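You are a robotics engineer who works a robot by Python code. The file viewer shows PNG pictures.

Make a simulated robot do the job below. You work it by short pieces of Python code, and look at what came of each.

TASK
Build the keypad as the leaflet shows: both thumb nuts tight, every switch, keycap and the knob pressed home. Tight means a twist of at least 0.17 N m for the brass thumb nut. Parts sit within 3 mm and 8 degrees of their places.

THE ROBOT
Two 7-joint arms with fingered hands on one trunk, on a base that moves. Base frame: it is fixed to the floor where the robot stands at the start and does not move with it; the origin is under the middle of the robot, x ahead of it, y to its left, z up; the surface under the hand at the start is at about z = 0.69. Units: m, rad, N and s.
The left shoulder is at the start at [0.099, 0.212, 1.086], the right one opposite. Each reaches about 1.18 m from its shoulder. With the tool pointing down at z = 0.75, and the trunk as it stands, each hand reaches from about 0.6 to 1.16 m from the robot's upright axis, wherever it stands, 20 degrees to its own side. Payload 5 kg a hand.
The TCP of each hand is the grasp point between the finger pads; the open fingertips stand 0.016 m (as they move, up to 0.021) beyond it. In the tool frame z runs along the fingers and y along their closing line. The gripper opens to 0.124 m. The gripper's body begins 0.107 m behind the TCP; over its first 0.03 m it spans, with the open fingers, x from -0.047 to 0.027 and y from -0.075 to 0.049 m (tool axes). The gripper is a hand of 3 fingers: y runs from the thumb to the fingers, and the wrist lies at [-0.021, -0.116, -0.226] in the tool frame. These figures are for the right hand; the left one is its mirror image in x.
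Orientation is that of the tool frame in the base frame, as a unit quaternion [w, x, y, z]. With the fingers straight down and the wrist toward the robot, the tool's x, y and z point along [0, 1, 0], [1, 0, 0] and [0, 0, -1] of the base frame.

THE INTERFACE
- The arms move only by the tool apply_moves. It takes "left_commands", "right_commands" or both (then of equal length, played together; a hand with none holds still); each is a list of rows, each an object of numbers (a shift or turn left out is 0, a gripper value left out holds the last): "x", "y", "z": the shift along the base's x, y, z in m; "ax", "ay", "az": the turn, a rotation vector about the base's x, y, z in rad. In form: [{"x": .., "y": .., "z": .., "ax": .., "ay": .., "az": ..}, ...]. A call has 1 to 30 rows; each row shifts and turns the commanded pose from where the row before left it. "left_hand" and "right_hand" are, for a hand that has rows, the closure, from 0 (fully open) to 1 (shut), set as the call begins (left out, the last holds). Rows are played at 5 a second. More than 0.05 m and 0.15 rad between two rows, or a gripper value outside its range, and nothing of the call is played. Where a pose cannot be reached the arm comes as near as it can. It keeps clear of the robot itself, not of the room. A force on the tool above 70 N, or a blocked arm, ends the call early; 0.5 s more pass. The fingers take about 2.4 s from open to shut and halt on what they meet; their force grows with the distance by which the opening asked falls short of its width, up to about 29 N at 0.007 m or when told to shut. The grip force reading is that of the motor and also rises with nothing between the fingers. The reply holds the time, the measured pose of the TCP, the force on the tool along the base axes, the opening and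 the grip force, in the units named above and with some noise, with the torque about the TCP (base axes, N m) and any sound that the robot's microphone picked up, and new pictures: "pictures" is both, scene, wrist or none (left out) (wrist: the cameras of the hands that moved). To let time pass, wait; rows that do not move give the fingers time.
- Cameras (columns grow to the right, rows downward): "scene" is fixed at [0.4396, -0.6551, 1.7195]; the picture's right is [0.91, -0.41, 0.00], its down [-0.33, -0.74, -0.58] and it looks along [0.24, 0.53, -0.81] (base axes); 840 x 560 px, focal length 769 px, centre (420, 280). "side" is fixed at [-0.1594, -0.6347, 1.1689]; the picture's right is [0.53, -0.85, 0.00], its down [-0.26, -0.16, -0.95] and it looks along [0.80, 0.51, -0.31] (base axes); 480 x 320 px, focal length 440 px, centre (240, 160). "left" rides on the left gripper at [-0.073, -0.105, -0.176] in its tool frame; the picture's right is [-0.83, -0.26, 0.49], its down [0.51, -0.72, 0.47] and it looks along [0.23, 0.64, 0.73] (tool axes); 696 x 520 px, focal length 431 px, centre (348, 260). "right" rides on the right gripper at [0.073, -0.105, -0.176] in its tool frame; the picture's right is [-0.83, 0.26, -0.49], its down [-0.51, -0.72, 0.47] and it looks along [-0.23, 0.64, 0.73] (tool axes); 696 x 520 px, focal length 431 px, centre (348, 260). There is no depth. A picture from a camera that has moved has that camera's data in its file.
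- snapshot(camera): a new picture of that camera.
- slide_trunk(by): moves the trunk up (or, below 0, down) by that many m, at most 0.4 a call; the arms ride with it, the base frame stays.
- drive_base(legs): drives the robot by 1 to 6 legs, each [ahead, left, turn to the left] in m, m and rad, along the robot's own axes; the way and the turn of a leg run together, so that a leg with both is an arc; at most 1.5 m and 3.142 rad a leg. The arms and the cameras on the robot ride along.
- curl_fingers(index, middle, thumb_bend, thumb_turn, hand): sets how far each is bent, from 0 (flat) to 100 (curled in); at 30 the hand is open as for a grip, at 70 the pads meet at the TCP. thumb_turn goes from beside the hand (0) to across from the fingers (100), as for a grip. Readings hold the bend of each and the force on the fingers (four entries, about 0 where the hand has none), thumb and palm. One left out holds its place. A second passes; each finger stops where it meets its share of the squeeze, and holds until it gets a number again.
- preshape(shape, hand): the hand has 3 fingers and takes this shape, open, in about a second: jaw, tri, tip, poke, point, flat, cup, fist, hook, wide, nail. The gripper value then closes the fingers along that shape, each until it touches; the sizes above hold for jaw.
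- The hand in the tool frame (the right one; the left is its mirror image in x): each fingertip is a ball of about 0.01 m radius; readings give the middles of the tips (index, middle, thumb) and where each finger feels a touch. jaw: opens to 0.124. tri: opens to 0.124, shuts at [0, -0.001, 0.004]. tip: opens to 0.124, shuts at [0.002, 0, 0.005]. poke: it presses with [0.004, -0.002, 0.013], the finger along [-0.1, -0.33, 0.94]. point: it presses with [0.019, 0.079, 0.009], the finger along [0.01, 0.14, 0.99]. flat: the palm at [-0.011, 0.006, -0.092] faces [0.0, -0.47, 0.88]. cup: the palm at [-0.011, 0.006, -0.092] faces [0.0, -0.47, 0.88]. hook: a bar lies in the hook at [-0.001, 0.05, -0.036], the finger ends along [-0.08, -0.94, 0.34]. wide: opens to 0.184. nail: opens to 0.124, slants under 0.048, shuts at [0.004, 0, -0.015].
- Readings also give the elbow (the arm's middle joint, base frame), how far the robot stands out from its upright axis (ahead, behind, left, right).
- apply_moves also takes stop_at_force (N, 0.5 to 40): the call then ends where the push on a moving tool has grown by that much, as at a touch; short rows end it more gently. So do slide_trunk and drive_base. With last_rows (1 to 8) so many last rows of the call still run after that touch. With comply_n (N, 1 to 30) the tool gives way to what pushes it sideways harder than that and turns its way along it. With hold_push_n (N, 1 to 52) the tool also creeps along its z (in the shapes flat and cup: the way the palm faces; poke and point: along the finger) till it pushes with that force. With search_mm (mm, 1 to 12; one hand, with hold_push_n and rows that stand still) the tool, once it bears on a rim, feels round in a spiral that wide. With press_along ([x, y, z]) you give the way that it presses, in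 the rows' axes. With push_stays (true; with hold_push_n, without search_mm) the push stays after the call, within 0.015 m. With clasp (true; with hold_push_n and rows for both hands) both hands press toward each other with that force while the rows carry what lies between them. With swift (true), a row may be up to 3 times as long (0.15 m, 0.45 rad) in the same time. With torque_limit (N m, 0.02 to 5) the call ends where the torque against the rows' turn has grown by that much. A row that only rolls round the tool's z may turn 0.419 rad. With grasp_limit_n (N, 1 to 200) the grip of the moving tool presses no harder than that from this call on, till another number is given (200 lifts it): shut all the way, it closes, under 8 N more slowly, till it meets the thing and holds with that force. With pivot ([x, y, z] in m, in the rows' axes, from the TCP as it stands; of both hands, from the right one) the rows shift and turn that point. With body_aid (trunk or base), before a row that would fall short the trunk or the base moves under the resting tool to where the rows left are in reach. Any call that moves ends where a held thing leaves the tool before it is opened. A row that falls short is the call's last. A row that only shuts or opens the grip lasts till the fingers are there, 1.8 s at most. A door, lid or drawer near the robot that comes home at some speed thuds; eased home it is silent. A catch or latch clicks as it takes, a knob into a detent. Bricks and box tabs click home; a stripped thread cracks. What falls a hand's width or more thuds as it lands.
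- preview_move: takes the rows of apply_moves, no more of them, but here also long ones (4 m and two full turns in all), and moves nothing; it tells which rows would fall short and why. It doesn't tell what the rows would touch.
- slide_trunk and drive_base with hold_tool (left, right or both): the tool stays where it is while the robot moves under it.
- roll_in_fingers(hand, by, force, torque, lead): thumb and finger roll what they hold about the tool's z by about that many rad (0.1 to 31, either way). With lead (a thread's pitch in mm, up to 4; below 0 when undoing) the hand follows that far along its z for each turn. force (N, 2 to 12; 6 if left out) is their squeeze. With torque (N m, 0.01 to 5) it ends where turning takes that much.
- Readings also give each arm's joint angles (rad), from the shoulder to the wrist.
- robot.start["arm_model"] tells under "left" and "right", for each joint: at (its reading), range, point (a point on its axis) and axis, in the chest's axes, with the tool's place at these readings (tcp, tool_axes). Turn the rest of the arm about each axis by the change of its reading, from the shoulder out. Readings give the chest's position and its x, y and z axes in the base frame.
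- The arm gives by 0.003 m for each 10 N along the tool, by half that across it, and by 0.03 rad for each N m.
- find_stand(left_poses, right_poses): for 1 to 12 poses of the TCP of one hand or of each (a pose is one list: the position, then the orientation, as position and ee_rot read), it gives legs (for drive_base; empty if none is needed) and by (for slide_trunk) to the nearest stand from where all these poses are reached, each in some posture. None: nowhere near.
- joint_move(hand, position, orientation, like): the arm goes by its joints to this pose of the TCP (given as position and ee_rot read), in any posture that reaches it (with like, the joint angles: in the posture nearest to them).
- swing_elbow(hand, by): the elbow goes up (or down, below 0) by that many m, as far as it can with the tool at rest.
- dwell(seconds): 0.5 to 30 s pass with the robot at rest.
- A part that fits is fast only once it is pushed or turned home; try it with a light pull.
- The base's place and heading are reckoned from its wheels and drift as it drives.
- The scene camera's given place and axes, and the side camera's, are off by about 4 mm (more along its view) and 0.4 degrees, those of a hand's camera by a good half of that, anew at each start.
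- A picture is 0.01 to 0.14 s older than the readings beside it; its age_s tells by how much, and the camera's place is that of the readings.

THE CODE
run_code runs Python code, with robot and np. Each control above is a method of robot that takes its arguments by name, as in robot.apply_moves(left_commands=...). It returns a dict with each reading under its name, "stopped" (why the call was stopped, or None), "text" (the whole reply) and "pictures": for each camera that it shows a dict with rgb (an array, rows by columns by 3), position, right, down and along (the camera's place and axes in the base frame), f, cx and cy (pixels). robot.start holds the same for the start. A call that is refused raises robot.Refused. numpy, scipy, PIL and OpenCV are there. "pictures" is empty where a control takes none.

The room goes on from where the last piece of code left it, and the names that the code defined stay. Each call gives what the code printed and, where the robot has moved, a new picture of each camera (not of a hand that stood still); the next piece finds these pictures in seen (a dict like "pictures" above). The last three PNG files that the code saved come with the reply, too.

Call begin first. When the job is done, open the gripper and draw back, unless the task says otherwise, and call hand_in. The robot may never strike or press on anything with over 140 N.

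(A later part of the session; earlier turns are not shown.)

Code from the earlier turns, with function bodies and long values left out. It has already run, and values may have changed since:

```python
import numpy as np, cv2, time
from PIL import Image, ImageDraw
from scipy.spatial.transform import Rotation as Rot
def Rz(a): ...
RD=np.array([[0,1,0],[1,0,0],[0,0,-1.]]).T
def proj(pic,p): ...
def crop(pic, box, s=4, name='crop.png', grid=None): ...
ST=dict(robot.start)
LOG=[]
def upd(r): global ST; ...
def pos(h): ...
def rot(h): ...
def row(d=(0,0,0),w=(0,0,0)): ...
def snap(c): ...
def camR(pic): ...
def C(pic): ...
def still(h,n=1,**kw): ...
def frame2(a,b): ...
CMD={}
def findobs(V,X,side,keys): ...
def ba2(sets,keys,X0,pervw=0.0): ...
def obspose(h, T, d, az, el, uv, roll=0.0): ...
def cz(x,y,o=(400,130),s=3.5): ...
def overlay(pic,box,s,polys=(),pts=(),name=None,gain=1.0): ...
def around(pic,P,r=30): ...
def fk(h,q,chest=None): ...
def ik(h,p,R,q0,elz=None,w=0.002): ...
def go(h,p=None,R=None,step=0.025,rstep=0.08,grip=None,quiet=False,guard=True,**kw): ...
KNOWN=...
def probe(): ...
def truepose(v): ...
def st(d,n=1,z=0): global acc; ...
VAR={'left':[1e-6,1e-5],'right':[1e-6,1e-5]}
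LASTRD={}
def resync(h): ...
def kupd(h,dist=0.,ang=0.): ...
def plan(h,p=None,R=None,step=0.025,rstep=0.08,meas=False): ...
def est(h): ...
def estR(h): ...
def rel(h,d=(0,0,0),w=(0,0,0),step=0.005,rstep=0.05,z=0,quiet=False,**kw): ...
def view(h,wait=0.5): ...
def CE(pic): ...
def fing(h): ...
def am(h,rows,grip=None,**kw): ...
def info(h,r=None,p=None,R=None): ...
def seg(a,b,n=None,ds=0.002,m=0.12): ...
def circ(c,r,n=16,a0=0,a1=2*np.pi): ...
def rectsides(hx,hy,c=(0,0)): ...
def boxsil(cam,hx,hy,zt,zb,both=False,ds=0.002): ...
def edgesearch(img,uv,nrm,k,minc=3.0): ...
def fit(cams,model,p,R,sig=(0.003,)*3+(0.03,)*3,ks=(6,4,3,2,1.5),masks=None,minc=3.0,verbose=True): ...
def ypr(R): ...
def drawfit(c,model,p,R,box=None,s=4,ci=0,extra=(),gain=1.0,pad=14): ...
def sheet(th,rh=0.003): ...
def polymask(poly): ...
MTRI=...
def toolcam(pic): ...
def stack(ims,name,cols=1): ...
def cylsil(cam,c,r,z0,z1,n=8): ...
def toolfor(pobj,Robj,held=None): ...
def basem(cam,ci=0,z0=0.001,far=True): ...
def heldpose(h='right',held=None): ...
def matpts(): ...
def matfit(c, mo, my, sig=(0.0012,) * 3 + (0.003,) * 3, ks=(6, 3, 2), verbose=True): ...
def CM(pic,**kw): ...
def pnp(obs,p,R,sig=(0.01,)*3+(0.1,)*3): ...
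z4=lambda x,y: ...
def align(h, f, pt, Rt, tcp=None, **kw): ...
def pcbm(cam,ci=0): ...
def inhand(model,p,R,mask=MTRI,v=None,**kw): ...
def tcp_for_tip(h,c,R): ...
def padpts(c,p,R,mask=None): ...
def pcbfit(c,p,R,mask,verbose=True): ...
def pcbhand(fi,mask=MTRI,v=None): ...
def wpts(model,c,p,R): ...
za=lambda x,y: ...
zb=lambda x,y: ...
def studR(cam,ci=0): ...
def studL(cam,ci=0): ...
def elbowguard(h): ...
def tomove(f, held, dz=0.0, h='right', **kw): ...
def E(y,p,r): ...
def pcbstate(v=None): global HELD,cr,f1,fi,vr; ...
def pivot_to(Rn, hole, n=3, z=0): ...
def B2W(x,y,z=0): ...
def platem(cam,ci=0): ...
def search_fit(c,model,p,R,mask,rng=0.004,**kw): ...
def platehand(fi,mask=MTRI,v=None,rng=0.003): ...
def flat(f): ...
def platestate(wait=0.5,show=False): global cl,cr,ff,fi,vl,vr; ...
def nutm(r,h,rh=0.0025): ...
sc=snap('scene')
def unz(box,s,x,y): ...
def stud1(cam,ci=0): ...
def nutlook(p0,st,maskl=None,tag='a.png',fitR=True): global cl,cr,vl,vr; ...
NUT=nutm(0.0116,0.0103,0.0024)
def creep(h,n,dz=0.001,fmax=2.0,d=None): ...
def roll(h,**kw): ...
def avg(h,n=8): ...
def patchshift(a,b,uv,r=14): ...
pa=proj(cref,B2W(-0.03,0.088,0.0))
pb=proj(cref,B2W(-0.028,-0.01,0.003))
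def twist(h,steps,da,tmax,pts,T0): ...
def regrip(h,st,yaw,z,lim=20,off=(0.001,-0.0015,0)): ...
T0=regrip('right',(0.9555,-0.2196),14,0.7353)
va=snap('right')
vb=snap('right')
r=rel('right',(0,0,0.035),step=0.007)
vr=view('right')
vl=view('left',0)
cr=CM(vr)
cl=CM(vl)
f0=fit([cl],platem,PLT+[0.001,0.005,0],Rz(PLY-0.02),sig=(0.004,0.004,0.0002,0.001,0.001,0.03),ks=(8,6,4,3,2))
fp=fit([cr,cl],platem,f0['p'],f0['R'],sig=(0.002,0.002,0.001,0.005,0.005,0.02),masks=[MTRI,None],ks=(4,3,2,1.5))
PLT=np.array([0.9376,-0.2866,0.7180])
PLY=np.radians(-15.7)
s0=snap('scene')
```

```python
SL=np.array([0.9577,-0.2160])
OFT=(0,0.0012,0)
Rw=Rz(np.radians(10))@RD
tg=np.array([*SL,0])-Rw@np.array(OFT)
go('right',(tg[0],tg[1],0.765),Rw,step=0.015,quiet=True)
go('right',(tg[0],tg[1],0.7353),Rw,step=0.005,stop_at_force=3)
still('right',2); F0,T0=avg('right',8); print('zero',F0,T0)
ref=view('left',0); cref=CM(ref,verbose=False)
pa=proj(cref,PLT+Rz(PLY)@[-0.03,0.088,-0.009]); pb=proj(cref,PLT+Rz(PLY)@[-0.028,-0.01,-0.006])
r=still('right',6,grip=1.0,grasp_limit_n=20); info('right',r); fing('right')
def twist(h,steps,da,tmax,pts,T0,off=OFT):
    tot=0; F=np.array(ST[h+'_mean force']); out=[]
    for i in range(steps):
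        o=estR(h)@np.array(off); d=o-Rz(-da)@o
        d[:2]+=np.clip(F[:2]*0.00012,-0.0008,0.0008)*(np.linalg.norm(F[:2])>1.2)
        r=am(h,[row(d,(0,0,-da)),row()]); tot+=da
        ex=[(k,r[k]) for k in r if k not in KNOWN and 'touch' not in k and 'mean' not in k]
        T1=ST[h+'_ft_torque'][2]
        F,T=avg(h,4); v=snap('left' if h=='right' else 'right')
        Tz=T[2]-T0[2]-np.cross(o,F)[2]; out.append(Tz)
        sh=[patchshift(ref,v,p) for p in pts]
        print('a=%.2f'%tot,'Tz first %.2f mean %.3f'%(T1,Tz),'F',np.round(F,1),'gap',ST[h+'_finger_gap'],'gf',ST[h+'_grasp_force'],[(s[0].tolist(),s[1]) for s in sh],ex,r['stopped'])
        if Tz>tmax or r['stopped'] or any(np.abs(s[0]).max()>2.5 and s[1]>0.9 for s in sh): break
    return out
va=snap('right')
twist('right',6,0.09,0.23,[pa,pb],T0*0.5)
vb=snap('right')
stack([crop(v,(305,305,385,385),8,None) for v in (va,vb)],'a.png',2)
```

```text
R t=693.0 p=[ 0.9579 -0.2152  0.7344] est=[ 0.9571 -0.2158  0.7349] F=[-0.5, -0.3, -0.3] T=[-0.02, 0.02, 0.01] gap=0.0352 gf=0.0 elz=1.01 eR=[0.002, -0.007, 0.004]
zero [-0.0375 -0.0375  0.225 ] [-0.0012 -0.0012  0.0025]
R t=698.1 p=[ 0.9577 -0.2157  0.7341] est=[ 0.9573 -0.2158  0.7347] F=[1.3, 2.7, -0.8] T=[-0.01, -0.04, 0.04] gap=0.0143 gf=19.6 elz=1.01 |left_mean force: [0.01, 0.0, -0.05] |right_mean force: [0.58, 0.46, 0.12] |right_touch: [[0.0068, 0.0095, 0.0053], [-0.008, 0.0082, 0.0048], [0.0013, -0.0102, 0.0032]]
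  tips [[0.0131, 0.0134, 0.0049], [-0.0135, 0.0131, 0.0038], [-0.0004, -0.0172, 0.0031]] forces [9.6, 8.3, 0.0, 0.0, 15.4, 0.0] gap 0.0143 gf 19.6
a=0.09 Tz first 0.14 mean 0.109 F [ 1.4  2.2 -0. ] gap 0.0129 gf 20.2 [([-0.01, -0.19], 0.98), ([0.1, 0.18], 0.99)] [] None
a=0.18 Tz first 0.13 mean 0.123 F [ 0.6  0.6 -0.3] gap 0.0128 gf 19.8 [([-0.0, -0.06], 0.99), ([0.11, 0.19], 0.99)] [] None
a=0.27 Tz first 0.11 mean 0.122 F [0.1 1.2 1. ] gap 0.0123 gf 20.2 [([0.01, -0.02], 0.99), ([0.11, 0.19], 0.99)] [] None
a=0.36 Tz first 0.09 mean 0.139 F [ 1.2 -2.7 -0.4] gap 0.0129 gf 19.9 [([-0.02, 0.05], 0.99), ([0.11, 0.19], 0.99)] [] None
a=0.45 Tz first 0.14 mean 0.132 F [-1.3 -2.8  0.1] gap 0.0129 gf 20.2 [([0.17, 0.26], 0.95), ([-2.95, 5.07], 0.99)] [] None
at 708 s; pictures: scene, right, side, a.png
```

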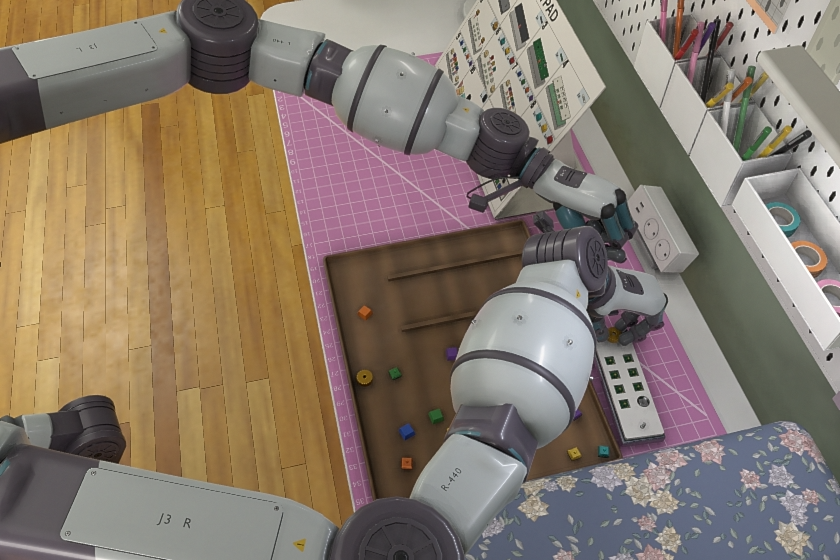

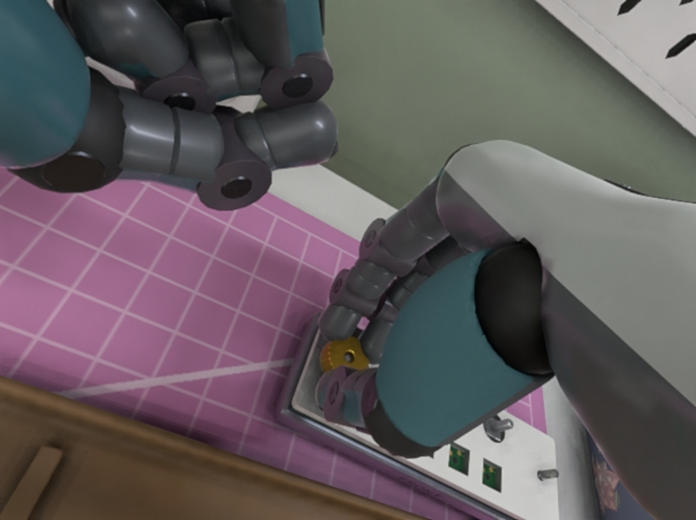

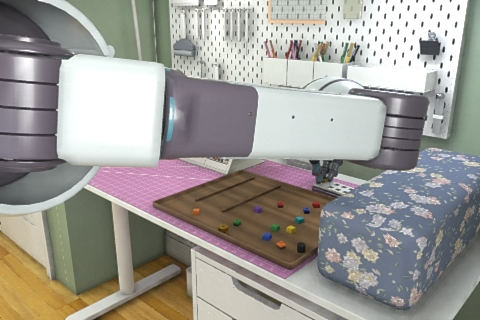

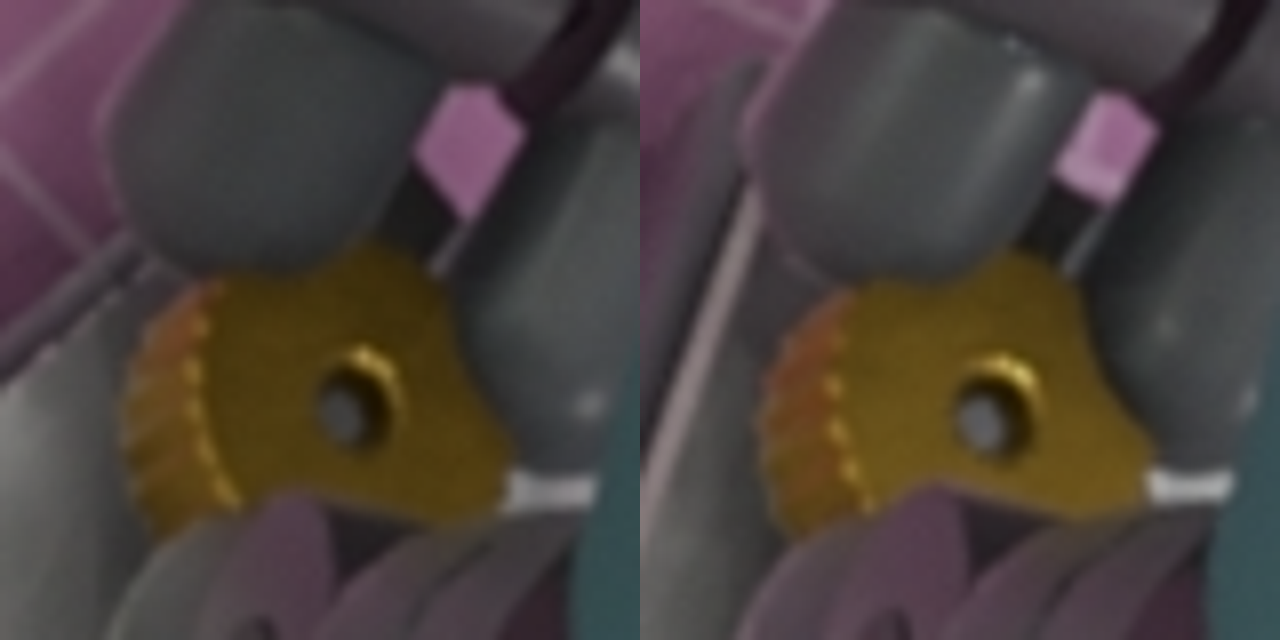

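```python
pb=proj(cref,PLT+Rz(PLY)@[-0.014,-0.036,0])
def regrip(h,st,yaw,z,lim=20,off=OFT):
    r=still(h,4,grip=0.76)
    Rw=Rz(np.radians(yaw))@RD
    tg=np.array([st[0],st[1],0])-Rw@np.array(off)
    go(h,(tg[0],tg[1],z),Rw,step=0.003,rstep=0.07,quiet=True)
    still(h,2)
    r=still(h,6,grip=1.0,grasp_limit_n=lim); info(h,r)
for k in range(2):
    regrip('right',SL,10,0.7353,22)
    o=twist('right',6,0.09,0.235,[pa,pb],np.zeros(3))
    if len(o)<6: break
fn=nutlook(np.array([*SL,0.731]),SL)
```

```text
R t=714.3 p=[ 0.9563 -0.2174  0.7379] est=[ 0.9567 -0.2164  0.7369] F=[-0.8, -0.3, 0.6] T=[-0.07, 0.08, -0.04] gap=0.0131 gf=22.5 elz=1.01 |left_mean force: [0.04, 0.06, -0.05] |right_mean force: [-0.47, -0.54, 0.51] |right_touch: [[0.0095, 0.0097, 0.005], [-0.0071, 0.0089, 0.0103], [0.0014, -0.01, 0.0056]]
a=0.09 Tz first -0.01 mean -0.016 F [-1.1  0.8  2.4] gap 0.0123 gf 22.0 [([0.22, 0.47], 0.96), ([-0.41, 0.69], 0.96)] [] None
  (resync right [-0.2  0.1  5.8] [ 0.002 -0.002 -0.001] )
a=0.18 Tz first -0.01 mean -0.045 F [0.1 0.1 4.2] gap 0.0101 gf 22.3 [([-0.03, 1.1], 0.97), ([0.16, 1.08], 0.99)] [] None
a=0.27 Tz first 0.06 mean 0.039 F [ 2.7  0.7 10.1] gap 0.0091 gf 21.9 [([0.0, 1.12], 0.96), ([0.41, 1.19], 0.97)] [] None
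a=0.36 Tz first 0.04 mean 0.083 F [1.5 1.9 9.5] gap 0.009 gf 22.1 [([0.03, 1.18], 0.93), ([0.57, 0.96], 0.97)] [] None
a=0.45 Tz first 0.13 mean 0.121 F [ 0.8  3.4 10.1] gap 0.0089 gf 22.0 [([-0.01, 1.17], 0.89), ([0.92, 1.07], 0.97)] [] None
a=0.54 Tz first 0.13 mean 0.155 F [1.9 1.6 9.6] gap 0.0089 gf 22.0 [([-0.09, 1.13], 0.86), ([0.88, 1.02], 0.98)] [] None
R t=733.1 p=[ 0.9542 -0.2177  0.733 ] est=[ 0.9552 -0.2166  0.7345] F=[-3.1, -1.9, 7.7] T=[0.08, 0.12, 0.0] gap=0.0146 gf=22.4 elz=1.01 |left_mean force: [-0.05, -0.11, -0.36] |right_mean force: [-1.63, -0.3, 7.93] |right_touch: [[0.0103, 0.0141, 0.0058], [-0.007, 0.0102, 0.0031], [0.0031, -0.0117, 0.0056]]
a=0.09 Tz first 0.04 mean 0.072 F [-4.2 -0.4  8.3] gap 0.0136 gf 22.4 [([-0.47, 1.58], 0.97), ([-1.17, 1.81], 0.98)] [] None
a=0.18 Tz first 0.16 mean 0.125 F [-4.4 -0.6  7.1] gap 0.0136 gf 21.9 [([-0.73, 1.96], 0.98), ([-0.71, 1.88], 0.95)] [] None
a=0.27 Tz first 0.15 mean 0.169 F [-2.9  0.5  7.2] gap 0.0141 gf 22.2 [([-0.06, 1.04], 0.99), ([0.32, 1.1], 0.99)] [] None
a=0.36 Tz first 0.25 mean 0.208 F [-2.9 -0.2  7.8] gap 0.0141 gf 21.8 [([-0.13, 0.92], 0.98), ([0.2, 1.02], 0.99)] [] None
a=0.45 Tz first 0.18 mean 0.114 F [-0.7  3.2  6. ] gap 0.014 gf 21.8 [([0.05, 0.27], 0.93), ([1.13, 0.21], 0.96)] [] None
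a=0.54 Tz first 0.08 mean 0.046 F [-0.2  3.2  6.2] gap 0.0139 gf 21.4 [([-0.14, 0.1], 0.92), ([1.05, 0.11], 0.98)] [] None
  fit p [ 0.9581 -0.2163  0.7314] ypr [0.   0.36 1.26] dx [ 0.4 -0.3  0.4 22.   6.2  0. ] inl 60/78 med 0.23 sd [ 0.2   0.24  0.24 12.81 18.53  0.01]
  off stud mm [ 0.43 -0.35] in tool [0.0009 0.0051 0.0028]
at 746 s; pictures: scene, right, side, a.png
```

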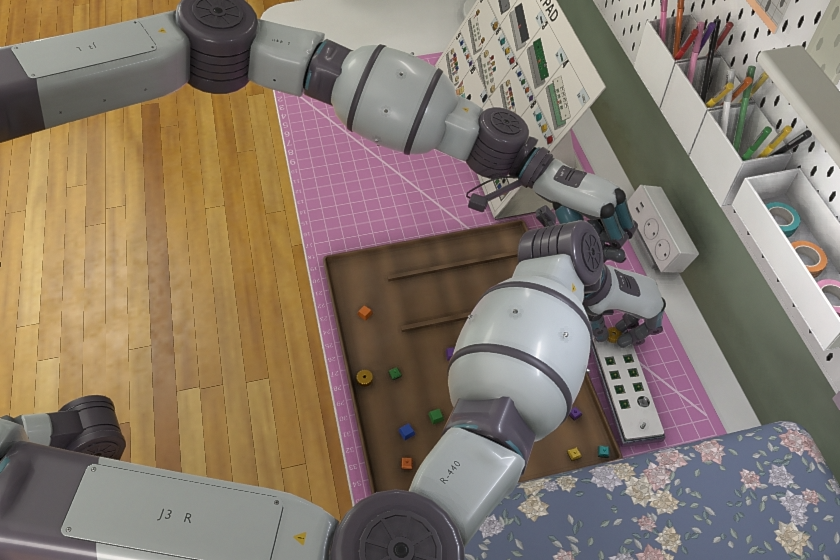

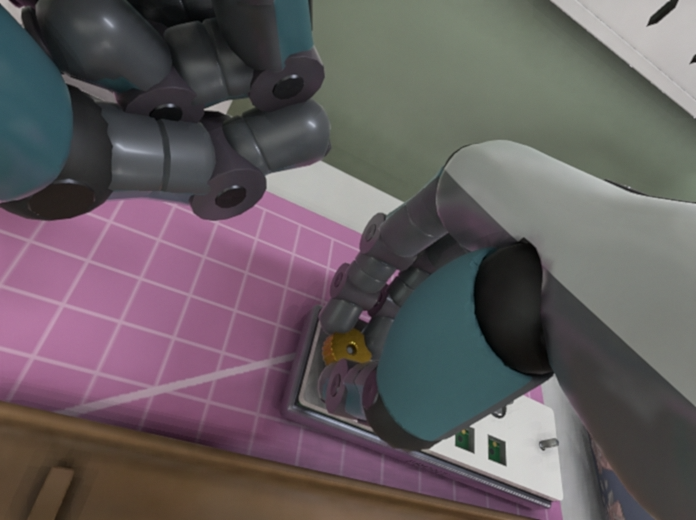

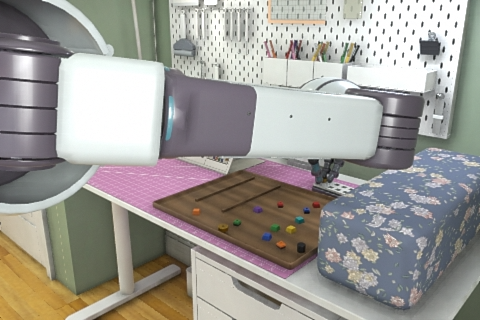

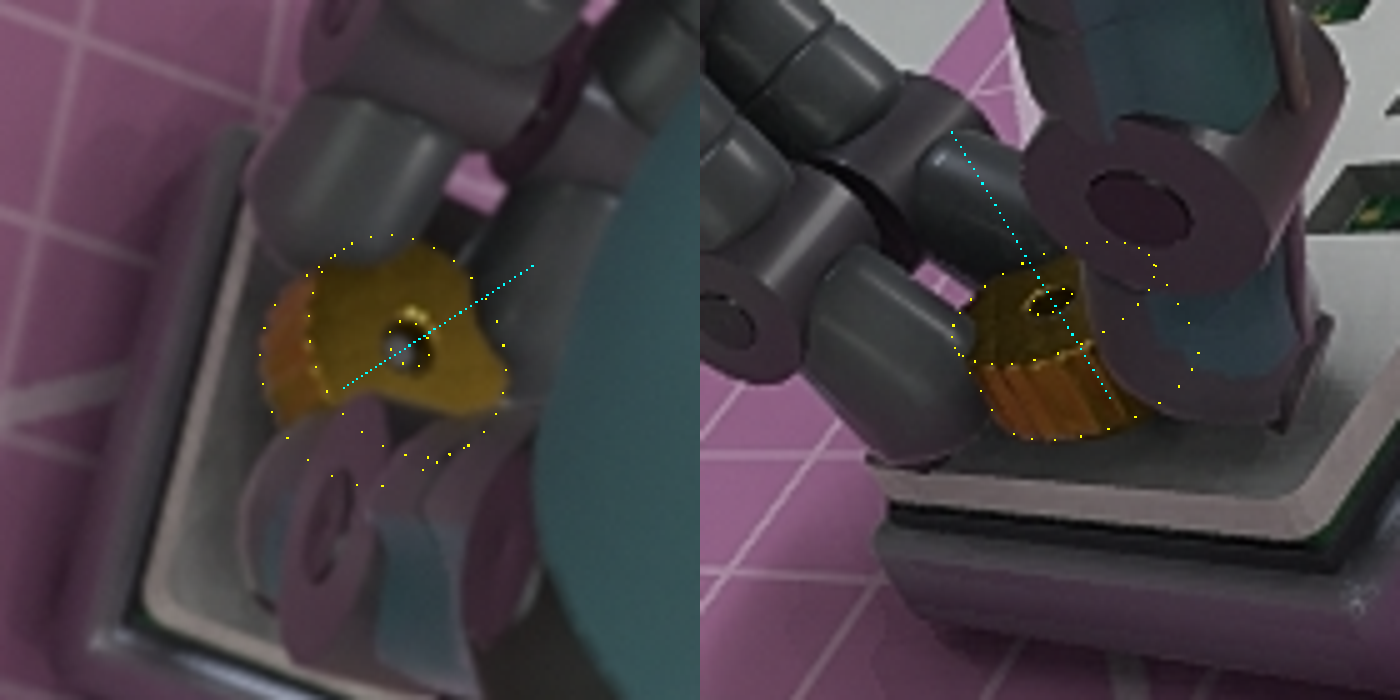

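```python
r=still('right',5,grip=0.7); info('right',r)
r=rel('right',(0,0,0.006),step=0.003,z=2); resync('right')
keys=set()
for L in LOG[-200:]:
    keys|=set(L.keys())
print(keys-set(robot.start.keys()))
print([ (L['time_s'],l) for L in LOG for l in L.get('text','').split('\n') if any(w in l.lower() for w in ('sound','heard','click','crack','thud'))])
def settle(h,n=6):
    P=[];Q=[]
    for i in range(n):
        upd(robot.dwell(seconds=0.5)); P.append(pos(h)); Q.append(Rot.from_matrix(rot(h)))
    CMD[h]=(np.mean(P,0),Rot.concatenate(Q).mean().as_matrix()); VAR[h]=[0.0005**2,0.0012**2]; LASTRD[h]=pos(h)
    print(np.round(np.array(P),4).tolist())
settle('right')
fn=nutlook(np.array([*SL,0.731]),SL,maskl=np.zeros((520,696),bool))
```

```text
R t=748.8 p=[ 0.9536 -0.2128  0.7351] est=[ 0.9531 -0.215   0.7344] F=[-0.3, -0.1, -0.4] T=[-0.03, 0.01, -0.01] gap=0.0390 gf=0.1 elz=1.01 |left_mean force: [0.09, 0.08, 0.14] |right_mean force: [0.06, -0.06, 0.39]
  (resync right [ 1.  -2.3 -4.8] [ 0.001  0.009 -0.008] )
R t=749.7 p=[ 0.9541 -0.2173  0.7356] est=[ 0.9541 -0.2173  0.7356] F=[0.7, 0.0, 0.5] T=[0.02, -0.02, -0.02] gap=0.0390 gf=0.0 elz=1.01 |left_mean force: [-0.02, 0.14, -0.06] |right_mean force: [-0.44, -0.29, 0.51]
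{'right_mean force', 'right_touch', "right joints allow a turn about the tool's z of", 'left_mean force'}
[]
[[0.9543, -0.2172, 0.7357], [0.9543, -0.2171, 0.7357], [0.9542, -0.2171, 0.7357], [0.9543, -0.2171, 0.7356], [0.9542, -0.2171, 0.7356], [0.9542, -0.2171, 0.7356]]
  fit p [ 0.9579 -0.2161  0.7316] ypr [-0.   -0.86  0.16] dx [  0.2  -0.1   0.6   2.8 -15.1  -0. ] inl 82/95 med 0.29 sd [ 0.17  0.23  0.22 13.45 15.17  0.01]
  off stud mm [ 0.16 -0.1 ] in tool [0.0023 0.003  0.004 ]
at 753 s; pictures: scene, right, side, a.png
```

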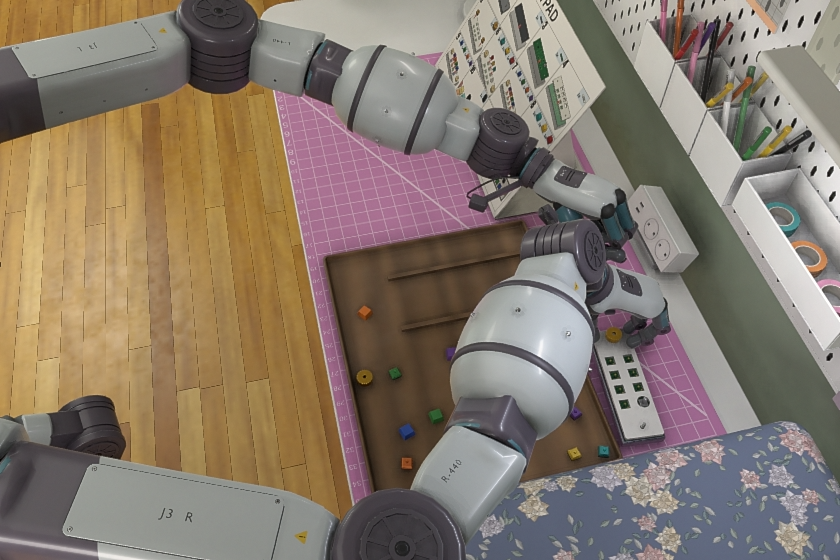

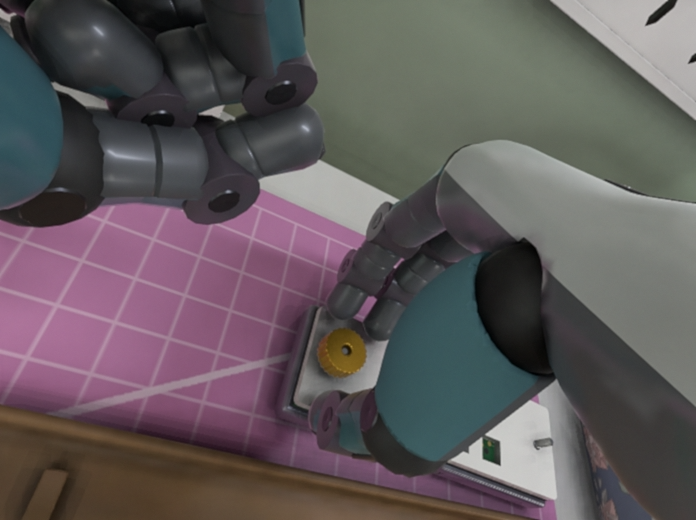

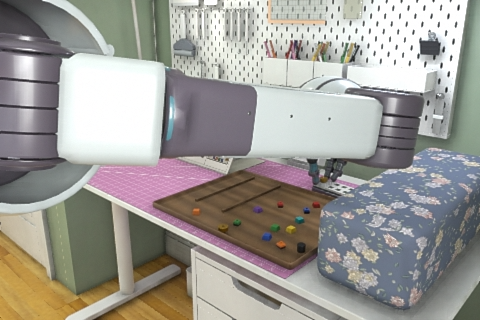

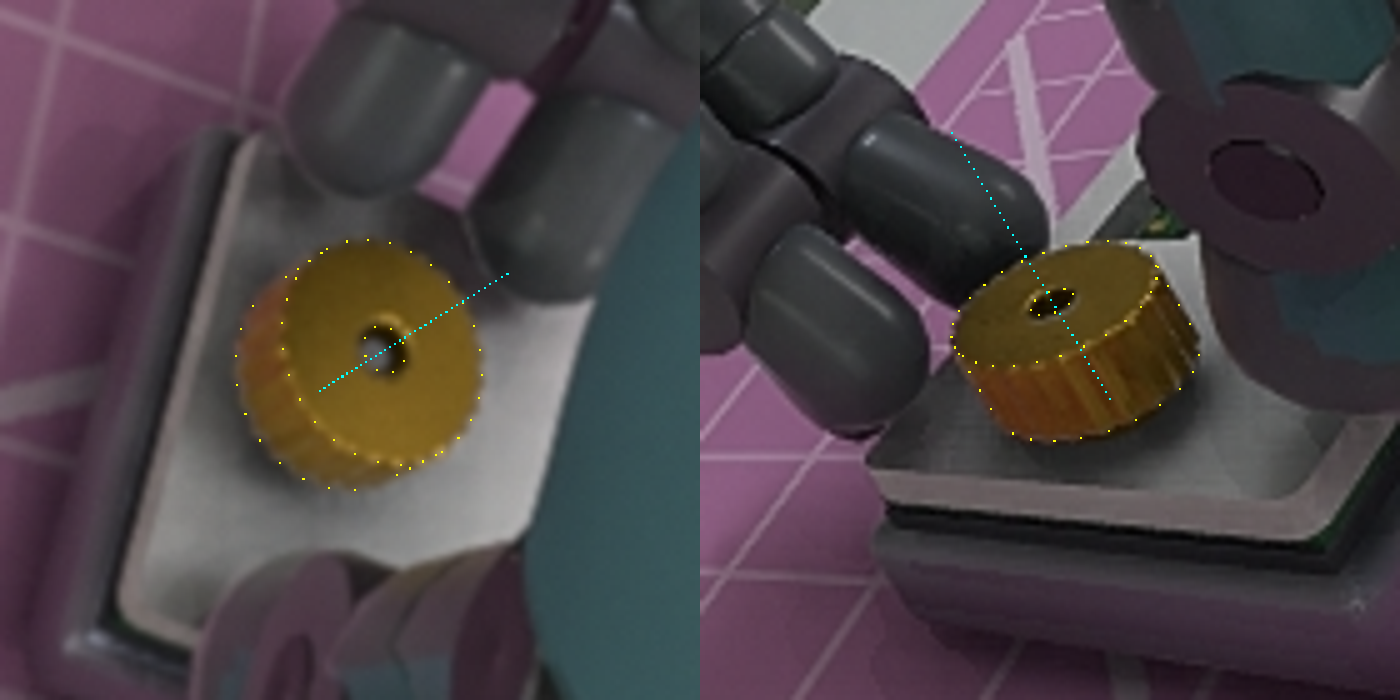

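```python
for L in LOG:
    if 707<L['time_s']<751:
        print(L['time_s'],L['right_position'],L['right_wrist_force'],L['right_ft_torque'][2],L['right_finger_gap'],L['right_finger forces'][:2],L['right_finger forces'][4],[t[2] for t in L['right_fingertips']],L['chest position'][2],L['stopped'] or '')
```

```text
0.0 [0.005, 0.0051, 0.0034] 1.0947 
712.1 [0.9571, -0.2159, 0.7374] [0.1, -0.1, -0.3] -0.02 0.0306 [0.1, 0.0] 0.0 [0.005, 0.0051, 0.0034] 1.0947 
714.3 [0.9563, -0.2174, 0.7379] [-0.8, -0.3, 0.6] -0.04 0.0131 [13.7, 12.5] 19.1 [0.0051, 0.0043, 0.0031] 1.0947 
714.9 [0.9572, -0.2163, 0.7379] [-1.3, -0.3, 2.7] -0.01 0.013 [12.3, 12.4] 18.7 [0.0051, 0.0043, 0.0029] 1.0947 
715.1 [0.9571, -0.2164, 0.7379] [-1.2, 1.0, 1.7] -0.01 0.013 [12.7, 12.1] 18.4 [0.0051, 0.0043, 0.0029] 1.0947 
715.4 [0.9571, -0.2164, 0.7379] [-0.7, 0.6, 1.9] -0.02 0.013 [12.8, 11.8] 18.4 [0.0051, 0.0043, 0.0029] 1.0947 
715.7 [0.9571, -0.2165, 0.738] [-1.2, 0.9, 3.4] 0.0 0.0128 [12.5, 11.1] 18.2 [0.0049, 0.0043, 0.0029] 1.0947 
716.0 [0.9571, -0.2168, 0.7382] [-1.2, 0.9, 2.6] -0.03 0.0123 [12.2, 9.7] 18.0 [0.005, 0.0041, 0.0029] 1.0947 
716.7 [0.957, -0.2161, 0.7384] [0.2, 0.2, 2.4] -0.01 0.0114 [11.7, 11.2] 17.0 [0.005, 0.0046, 0.0031] 1.0952 
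717.0 [0.9552, -0.2156, 0.7386] [-0.3, 0.2, 3.2] -0.02 0.0114 [11.6, 11.4] 17.1 [0.0054, 0.0046, 0.0031] 1.0952 
717.3 [0.9552, -0.2156, 0.7387] [-0.2, 0.7, 2.5] -0.02 0.0113 [11.7, 11.3] 17.1 [0.0054, 0.0046, 0.0031] 1.0952 
717.6 [0.9552, -0.2156, 0.7387] [-0.2, 0.5, 3.0] -0.06 0.0115 [12.5, 11.8] 17.6 [0.0054, 0.0046, 0.0031] 1.0952 
718.2 [0.9563, -0.216, 0.7435] [1.2, -0.8, 8.3] -0.08 0.0101 [12.2, 7.4] 20.7 [0.0033, 0.0042, 0.001] 1.095 
718.8 [0.9571, -0.2153, 0.7424] [2.3, 1.2, 8.8] 0.06 0.0091 [16.7, 12.5] 17.6 [0.0035, 0.0042, 0.001] 1.0949 
719.0 [0.957, -0.2153, 0.7424] [2.1, 0.7, 10.6] 0.03 0.0091 [16.8, 12.3] 17.5 [0.0035, 0.0042, 0.001] 1.0949 
719.3 [0.957, -0.2154, 0.7424] [3.0, 0.1, 9.8] 0.07 0.0091 [17.0, 12.1] 17.5 [0.0035, 0.0042, 0.001] 1.0949 
719.6 [0.957, -0.2154, 0.7424] [2.2, 0.6, 9.7] 0.03 0.0091 [16.9, 12.1] 17.3 [0.0035, 0.0042, 0.001] 1.0949 
719.9 [0.957, -0.2154, 0.7424] [3.4, 1.3, 10.3] 0.03 0.0091 [16.9, 12.1] 17.5 [0.0035, 0.0042, 0.001] 1.0949 
720.5 [0.9573, -0.2148, 0.7423] [1.8, 1.5, 9.6] 0.04 0.009 [15.9, 12.5] 16.6 [0.0027, 0.0042, 0.0013] 1.0936 
720.8 [0.9573, -0.2148, 0.7423] [2.5, 1.9, 8.6] 0.07 0.009 [15.5, 12.2] 17.4 [0.0027, 0.0042, 0.0013] 1.0936 
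721.1 [0.9573, -0.2148, 0.7423] [1.3, 1.8, 9.7] 0.06 0.009 [15.6, 12.0] 17.3 [0.0027, 0.0042, 0.0013] 1.0936 
721.4 [0.9573, -0.2148, 0.7423] [1.0, 2.0, 10.4] 0.11 0.009 [15.6, 12.1] 17.3 [0.0027, 0.0042, 0.0013] 1.0936 
721.7 [0.9573, -0.2148, 0.7423] [1.4, 2.0, 9.3] 0.1 0.009 [15.6, 12.1] 17.4 [0.0027, 0.0042, 0.0013] 1.0936 
722.5 [0.9578, -0.2143, 0.7422] [1.2, 4.2, 9.7] 0.13 0.0089 [14.6, 11.0] 17.0 [0.0027, 0.0042, -0.0002] 1.0958 
722.8 [0.9578, -0.2143, 0.7422] [0.3, 3.8, 10.5] 0.1 0.0089 [14.6, 11.0] 17.2 [0.0027, 0.0042, -0.0002] 1.0958 
723.1 [0.9578, -0.2143, 0.7422] [0.0, 4.1, 9.6] 0.14 0.0089 [14.6, 11.0] 17.2 [0.0027, 0.0042, -0.0002] 1.0958 
723.4 [0.9578, -0.2143, 0.7422] [1.5, 2.3, 10.6] 0.13 0.0089 [14.6, 11.0] 17.2 [0.0027, 0.0042, -0.0002] 1.0958 
723.7 [0.9578, -0.2143, 0.7422] [1.4, 3.6, 9.6] 0.13 0.0089 [14.6, 11.0] 17.2 [0.0027, 0.0042, -0.0002] 1.0958 
724.3 [0.9588, -0.2143, 0.7414] [3.9, 1.4, 9.5] 0.13 0.0089 [14.0, 12.4] 15.8 [0.0027, 0.0042, -0.0001] 1.0957 
724.6 [0.9588, -0.2143, 0.7414] [1.6, 1.3, 9.7] 0.15 0.0089 [14.0, 12.2] 16.1 [0.0027, 0.0042, -0.0001] 1.0957 
724.9 [0.9588, -0.2143, 0.7414] [1.5, 2.4, 9.9] 0.15 0.0089 [14.0, 12.1] 16.2 [0.0027, 0.0042, -0.0001] 1.0957 
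725.2 [0.9588, -0.2143, 0.7414] [2.5, 1.9, 9.5] 0.17 0.0089 [14.1, 12.1] 16.3 [0.0027, 0.0042, -0.0001] 1.0957 
725.5 [0.9588, -0.2143, 0.7414] [1.9, 0.9, 9.3] 0.16 0.0089 [14.0, 12.1] 16.2 [0.0027, 0.0042, -0.0001] 1.0957 
728.5 [0.9586, -0.2142, 0.7418] [0.2, 0.7, 0.2] 0.0 0.0311 [0.0, 0.0] 0.0 [0.0059, 0.0058, 0.0044] 1.0956 
730.2 [0.9549, -0.2163, 0.735] [-0.5, 0.1, 4.7] -0.01 0.0309 [1.0, 0.1] 4.4 [0.0048, 0.0058, 0.0023] 1.0968 
730.8 [0.9554, -0.2164, 0.7349] [-0.5, 0.0, 6.8] -0.05 0.0301 [6.2, 0.0] 1.0 [0.0052, 0.0058, 0.0027] 1.0968 
731.4 [0.9551, -0.2163, 0.7351] [0.2, 0.2, 6.1] 0.01 0.0285 [0.6, 0.1] 5.6 [0.0052, 0.0058, 0.0038] 1.0969 
733.1 [0.9542, -0.2177, 0.733] [-3.1, -1.9, 7.7] 0.0 0.0146 [13.0, 7.1] 25.5 [0.0054, 0.0035, 0.0027] 1.0968 
733.9 [0.9541, -0.2172, 0.733] [-3.9, 0.0, 8.5] 0.04 0.0128 [17.2, 7.4] 24.3 [0.0053, 0.0035, 0.0032] 1.0968 
734.2 [0.9542, -0.2172, 0.733] [-4.8, -0.2, 6.9] 0.04 0.0128 [16.3, 7.3] 23.0 [0.0053, 0.0035, 0.0032] 1.0968 
734.6 [0.9542, -0.2172, 0.7329] [-3.6, -0.1, 9.5] 0.07 0.0129 [16.6, 7.2] 25.0 [0.0053, 0.0035, 0.0032] 1.0968 
734.9 [0.954, -0.2173, 0.7328] [-3.7, -0.8, 8.4] 0.07 0.0136 [15.3, 7.5] 27.9 [0.0053, 0.0035, 0.0032] 1.0968 
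735.4 [0.954, -0.2173, 0.7328] [-4.8, -0.6, 8.3] 0.11 0.0136 [15.7, 7.3] 28.4 [0.0039, 0.0035, 0.0032] 1.0968 
736.0 [0.9534, -0.2179, 0.7346] [-3.9, -0.5, 7.7] 0.16 0.0135 [15.3, 8.3] 28.2 [0.0039, 0.0035, 0.0033] 1.0971 
736.2 [0.9534, -0.2179, 0.7346] [-3.7, 0.1, 6.7] 0.11 0.0135 [16.2, 8.1] 27.9 [0.0039, 0.0035, 0.003] 1.0971 
736.5 [0.9534, -0.2181, 0.7347] [-4.4, -0.6, 6.7] 0.14 0.0136 [17.4, 7.6] 28.4 [0.0039, 0.0035, 0.003] 1.0971 
736.8 [0.9534, -0.2181, 0.7347] [-4.9, -0.3, 7.8] 0.12 0.0136 [17.4, 7.6] 28.7 [0.0049, 0.0035, 0.003] 1.0971 
737.1 [0.9534, -0.2182, 0.7347] [-4.5, -1.6, 7.3] 0.13 0.0136 [17.5, 7.4] 29.3 [0.0049, 0.0035, 0.003] 1.0971 
737.7 [0.9534, -0.2171, 0.7343] [-2.2, -0.1, 6.8] 0.15 0.0136 [19.2, 8.1] 24.4 [0.0049, 0.005, 0.003] 1.097 
738.1 [0.9534, -0.2172, 0.7343] [-2.8, 1.1, 8.0] 0.2 0.0139 [19.2, 7.8] 27.9 [0.0049, 0.005, 0.003] 1.097 
738.4 [0.9535, -0.2171, 0.7343] [-2.2, -0.7, 6.7] 0.19 0.0141 [20.7, 8.0] 28.8 [0.0047, 0.005, 0.003] 1.097 
738.7 [0.9535, -0.2172, 0.7343] [-3.6, 0.8, 6.5] 0.15 0.0141 [20.7, 7.8] 28.7 [0.0047, 0.005, 0.003] 1.097 
739.0 [0.9535, -0.2172, 0.7343] [-3.0, 0.6, 7.5] 0.14 0.0141 [20.6, 7.6] 28.7 [0.0047, 0.005, 0.003] 1.097 
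739.6 [0.9535, -0.2168, 0.7342] [-3.3, -0.2, 8.7] 0.25 0.0142 [19.9, 7.5] 30.8 [0.0047, 0.0037, 0.0029] 1.097 
739.8 [0.9534, -0.2169, 0.7343] [-3.4, -1.1, 8.4] 0.2 0.0142 [20.3, 7.5] 30.9 [0.0047, 0.0037, 0.0029] 1.097 
740.1 [0.9534, -0.2169, 0.7343] [-2.6, 1.0, 7.1] 0.21 0.0142 [20.4, 7.2] 31.0 [0.0047, 0.0037, 0.0029] 1.097 
740.4 [0.9534, -0.2169, 0.7343] [-2.5, 0.1, 7.9] 0.2 0.0142 [20.4, 7.2] 30.9 [0.0047, 0.0037, 0.0029] 1.097 
740.8 [0.9534, -0.217, 0.7343] [-3.1, -0.7, 7.8] 0.22 0.0141 [20.7, 6.7] 31.2 [0.0047, 0.0037, 0.0029] 1.097 
741.5 [0.9534, -0.2154, 0.7332] [-0.9, 1.9, 4.6] 0.18 0.0142 [17.6, 9.4] 22.0 [0.0047, 0.0037, 0.0032] 1.0966 
741.9 [0.9533, -0.2154, 0.7332] [-1.0, 2.8, 6.5] 0.18 0.014 [17.9, 9.5] 23.2 [0.0047, 0.0037, 0.0032] 1.0966 
742.2 [0.9533, -0.2153, 0.7332] [-0.4, 2.7, 5.9] 0.14 0.0145 [17.3, 10.0] 23.6 [0.0047, 0.0037, 0.0032] 1.0966 
742.7 [0.9534, -0.2152, 0.7332] [-0.8, 2.7, 4.7] 0.07 0.0142 [16.7, 10.7] 22.3 [0.0047, 0.0042, 0.0032] 1.0966 
743.2 [0.9533, -0.2151, 0.7332] [-0.5, 4.5, 7.0] 0.08 0.014 [17.3, 11.4] 24.0 [0.0047, 0.0042, 0.0032] 1.0966 
743.9 [0.9531, -0.2133, 0.7348] [-1.1, 3.2, 5.8] 0.08 0.0146 [16.7, 13.8] 23.3 [0.0045, 0.0037, 0.0031] 1.0966 
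744.2 [0.9531, -0.2133, 0.7348] [0.3, 3.0, 5.1] 0.04 0.0146 [16.8, 14.1] 23.7 [0.0045, 0.0037, 0.0031] 1.0966 
744.7 [0.9531, -0.2133, 0.7348] [-0.6, 3.4, 5.6] 0.09 0.0146 [16.7, 14.0] 25.4 [0.0045, 0.0037, 0.0031] 1.0966 
745.0 [0.9532, -0.2133, 0.7349] [0.1, 3.3, 7.4] 0.04 0.0139 [16.4, 13.7] 24.6 [0.0045, 0.0037, 0.0031] 1.0966 
745.3 [0.9532, -0.2133, 0.7349] [-0.6, 3.2, 6.9] 0.03 0.0139 [16.5, 13.7] 24.6 [0.0045, 0.0037, 0.0031] 1.0966 
745.8 [0.9532, -0.2133, 0.7349] [-0.2, 2.6, 5.7] 0.02 0.0139 [16.2, 13.7] 22.9 [0.0045, 0.0037, 0.0031] 1.0966 
748.8 [0.9536, -0.2128, 0.7351] [-0.3, -0.1, -0.4] -0.01 0.039 [0.0, 0.1] 0.1 [0.0054, 0.0042, 0.0033] 1.096 
749.7 [0.9541, -0.2173, 0.7356] [0.7, 0.0, 0.5] -0.02 0.039 [0.1, 0.0] 0.0 [0.0054, 0.0042, 0.0033] 1.096 
750.2 [0.9543, -0.2172, 0.7357] [1.2, -0.8, 0.1] -0.01 0.039 [0.1, 0.1] 0.0 [0.0054, 0.0042, 0.0033] 1.096 
750.7 [0.9543, -0.2171, 0.7357] [-0.1, -0.5, -0.7] 0.02 0.039 [0.1, 0.1] 0.0 [0.0054, 0.0042, 0.0033] 1.096
at 753 s; pictures: none, as the robot has not moved
```

```python
def truepose(h='right',verbose=False,pic=None):
    v=view(h) if pic is None else pic
    cw=CM(v,verbose=verbose); ct=toolcam(v)
    R=camR(cw)@camR(ct).T; p=cw['position']-R@ct['position']
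    return p,R,v,cw
def place(h,tg,Rw,n=3,tol=0.0004,**kw):
    for i in range(n):
        p,R,v,cw=truepose(h)
        e=np.asarray(tg)-p; w=Rot.from_matrix(Rw@R.T).as_rotvec()
        if np.abs(e).max()<tol and np.abs(w).max()<0.01: break
        if i==n-1 or np.linalg.norm(e)>0.008: break
        r=rel(h,e,w*(np.abs(w).max()>0.006),step=0.003,quiet=True,**kw)
    print('  placed err',np.round(e*1000,1),np.round(w,3),'true-est',np.round((p-est(h))*1000,1))
    return e
def regrip(h,st,yaw,z,lim=17,off=OFT):
    r=still(h,4,grip=0.74)
    Rw=Rz(np.radians(yaw))@RD
    tg=np.array([st[0],st[1],z])-Rw@np.array(off)
    go(h,tg+[0,0,0.0005],Rw,step=0.003,rstep=0.07,quiet=True)
    place(h,tg,Rw,n=4)
    still(h,3); print('  open F',ST[h+'_mean force'])
    r=still(h,6,grip=1.0,grasp_limit_n=lim); info(h,r)
SL=np.array([0.9579,-0.2161])
ref=view('left',0)
regrip('right',SL,10,0.7346)
o=twist('right',6,0.09,0.235,[pa,pb],np.zeros(3))
```

```text
placed err [ 0.3 -0.9  0.3] [-0.005  0.005 -0.002] true-est [ 0.2 -0.9 -0.4]
  open F [-0.29, -0.21, -0.14]
R t=764.3 p=[ 0.9547 -0.2135  0.7346] est=[ 0.9559 -0.2143  0.7347] F=[-1.4, 0.1, -0.1] T=[0.0, -0.04, 0.07] gap=0.0143 gf=17.5 elz=1.01 |left_mean force: [0.08, -0.19, -0.04] |right_mean force: [-0.34, 0.2, 0.08] |right_touch: [[0.0072, 0.0106, 0.0048], [-0.0091, 0.01, 0.0048], [0.0007, -0.0101, 0.0027]]
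a=0.09 Tz first 0.14 mean 0.111 F [-1.1  1.4  0.1] gap 0.0146 gf 16.8 [([-0.05, -0.23], 0.96), ([-0.05, -0.1], 0.99)] [] None
a=0.18 Tz first 0.13 mean 0.099 F [ 0.6  1.2 -0.2] gap 0.0151 gf 17.0 [([-0.04, 0.09], 0.98), ([-0.02, 0.01], 1.0)] [] None
a=0.27 Tz first 0.00 mean 0.021 F [-0.8 -3.2 -0.1] gap 0.0148 gf 17.0 [([-0.14, -0.12], 0.98), ([-0.18, -0.12], 0.99)] [] None
a=0.36 Tz first 0.00 mean 0.021 F [-1.2 -2.4  0.6] gap 0.0152 gf 17.1 [([-0.13, -0.08], 0.98), ([-0.04, -0.04], 1.0)] [] None
a=0.45 Tz first 0.06 mean 0.052 F [ 0.6 -1.8 -1.2] gap 0.0145 gf 17.0 [([-0.47, -0.42], 0.93), ([-0.4, -0.34], 0.96)] [] None
a=0.54 Tz first 0.10 mean 0.130 F [ 1.2  1.6 -0.1] gap 0.0138 gf 17.1 [([-0.66, -0.1], 0.87), ([-0.07, -0.09], 0.99)] [] None
at 777 s; pictures: scene, right, side
```

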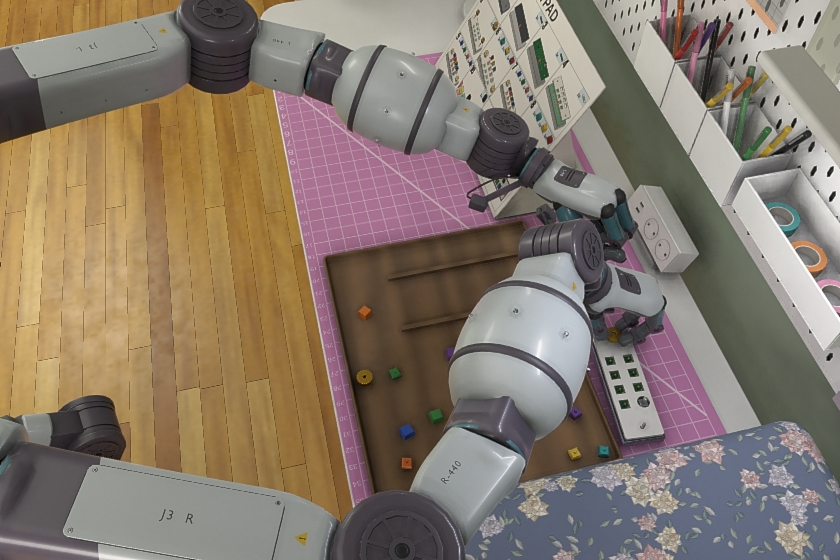

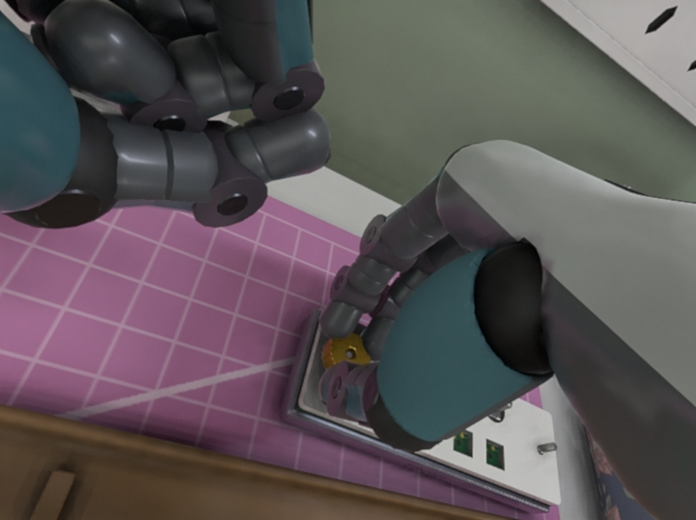

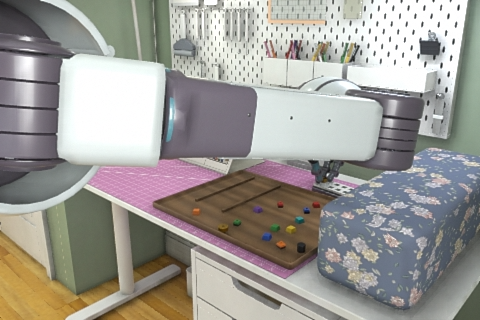

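```python
def knurl(v,cam,st,ztop=0.7314,r=0.0114,a0=None,span=(-55,40)):
    a0=np.arctan2(*(cam['position'][:2]-st)[::-1])
    A=a0+np.radians(np.arange(span[0],span[1],0.5)); Z=ztop-np.linspace(0.002,0.0085,12)
    P=np.stack([st[0]+r*np.cos(A)[None]+0*Z[:,None],st[1]+r*np.sin(A)[None]+0*Z[:,None],Z[:,None]+0*A[None]],-1)
    uv=proj(cam,P).astype(np.float32)
    return cv2.remap(np.asarray(v['rgb']),uv[...,0],uv[...,1],cv2.INTER_CUBIC)
regrip('right',SL,10,0.7346,lim=20)
cref=CM(view('left',0),verbose=False)
strips=[knurl(snap('left'),cref,SL,span=(-70,70))]
for i in range(13):
    o=estR('right')@np.array(OFT); d=o-Rz(-0.04)@o
    r=am('right',[row(d,(0,0,-0.04))]); T1=ST['right_ft_torque'][2]
    F,T=avg('right',2)
    strips.append(knurl(snap('left'),cref,SL,span=(-70,70)))
    print(i,'yaw %.1f'%ypr(rot('right')@RD.T)[0],'T %.2f %.3f'%(T1,T[2]),np.round(F,1),np.round(np.array(ST['right_fingertips'])[:,:2]*1000,1).tolist(),ST['right_finger forces'])
S_=np.vstack(strips); S_=np.clip(S_.astype(float)*1.6,0,255).astype(np.uint8)
Image.fromarray(S_).resize((S_.shape[1]*4,S_.shape[0]*5),Image.BICUBIC).save('a.png')
```

```text
placed err [-0.9 -0.4 -0.3] [-0.001 -0.     0.006] true-est [ 1.1 -1.4 -0.9]
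  open F [0.46, -0.14, -0.08]
R t=789.1 p=[ 0.9574 -0.2159  0.735 ] est=[ 0.9565 -0.2145  0.7358] F=[0.0, -0.9, 1.2] T=[-0.02, -0.03, 0.09] gap=0.0139 gf=20.1 elz=1.01 |left_mean force: [-0.12, -0.01, -0.13] |right_mean force: [0.11, -0.16, 0.06] |right_touch: [[0.0082, 0.0105, 0.0049], [-0.0093, 0.0086, 0.0046], [0.0015, -0.0121, 0.0029]]
0 yaw 8.0 T 0.08 0.090 [ 0.2 -0.5 -0.1] [[11.4, 15.1], [-12.7, 14.0], [-1.1, -18.9]] [8.2, 9.7, 0.0, 0.0, 17.0, 0.0]
1 yaw 5.6 T 0.09 0.100 [ 0.2 -0.1 -0.2] [[11.4, 15.1], [-12.7, 14.0], [-1.1, -18.9]] [8.5, 10.0, 0.0, 0.0, 17.7, 0.0]
2 yaw 3.3 T 0.11 0.125 [-0.1 -0.8 -0.1] [[11.4, 15.1], [-12.7, 14.0], [-1.1, -18.9]] [9.3, 9.9, 0.0, 0.1, 17.4, 0.1]
3 yaw 1.1 T 0.09 0.075 [ 0.8 -2.2  0.2] [[12.6, 14.3], [-12.7, 14.0], [-1.1, -18.9]] [10.5, 10.3, 0.0, 0.1, 16.8, 0.0]
4 yaw -1.3 T 0.06 0.055 [ 1.6 -3.6  0.5] [[12.8, 15.7], [-13.3, 13.3], [-0.1, -17.9]] [11.6, 11.3, 0.1, 0.0, 16.4, 0.0]
5 yaw -3.6 T 0.07 0.095 [ 0.2 -2.2  0.2] [[11.9, 15.8], [-12.7, 11.9], [-0.1, -17.9]] [12.4, 10.0, 0.0, 0.1, 17.6, 0.0]
6 yaw -5.9 T 0.13 0.105 [-0.3 -3.4  0.4] [[11.9, 15.8], [-12.7, 11.9], [-0.1, -17.9]] [12.7, 10.2, 0.0, 0.1, 17.4, 0.0]
7 yaw -8.0 T 0.09 0.110 [-0.2 -2.9  0.8] [[12.5, 14.5], [-12.7, 11.9], [-0.1, -17.9]] [12.9, 10.7, 0.0, 0.1, 17.0, 0.1]
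8 yaw -10.5 T 0.05 0.070 [-0.3 -2.8 -0.4] [[12.4, 14.7], [-12.7, 11.9], [2.1, -17.7]] [11.8, 13.0, 0.0, 0.0, 15.8, 0.0]
9 yaw -12.9 T 0.08 0.025 [ 0.6 -2.2  0.2] [[12.4, 14.7], [-13.6, 12.9], [1.2, -17.9]] [11.8, 14.3, 0.0, 0.2, 15.8, 0.0]
10 yaw -15.4 T 0.03 0.000 [ 0.4  0.5 -0.6] [[13.3, 15.2], [-12.6, 14.0], [0.8, -18.4]] [7.3, 8.4, 0.1, 0.1, 9.7, 0.0]
11 yaw -17.3 T 0.06 0.025 [ 1.6  2.4 -0.8] [[12.0, 15.2], [-11.9, 14.0], [-0.1, -18.7]] [12.5, 14.0, 0.0, 0.1, 15.9, 0.1]
12 yaw -19.8 T 0.04 0.070 [-0.4  1.5 -0.8] [[12.1, 13.6], [-11.9, 14.0], [-1.0, -18.6]] [12.2, 14.3, 0.0, 0.0, 16.9, 0.1]
at 806 s; pictures: scene, side, a.png
```

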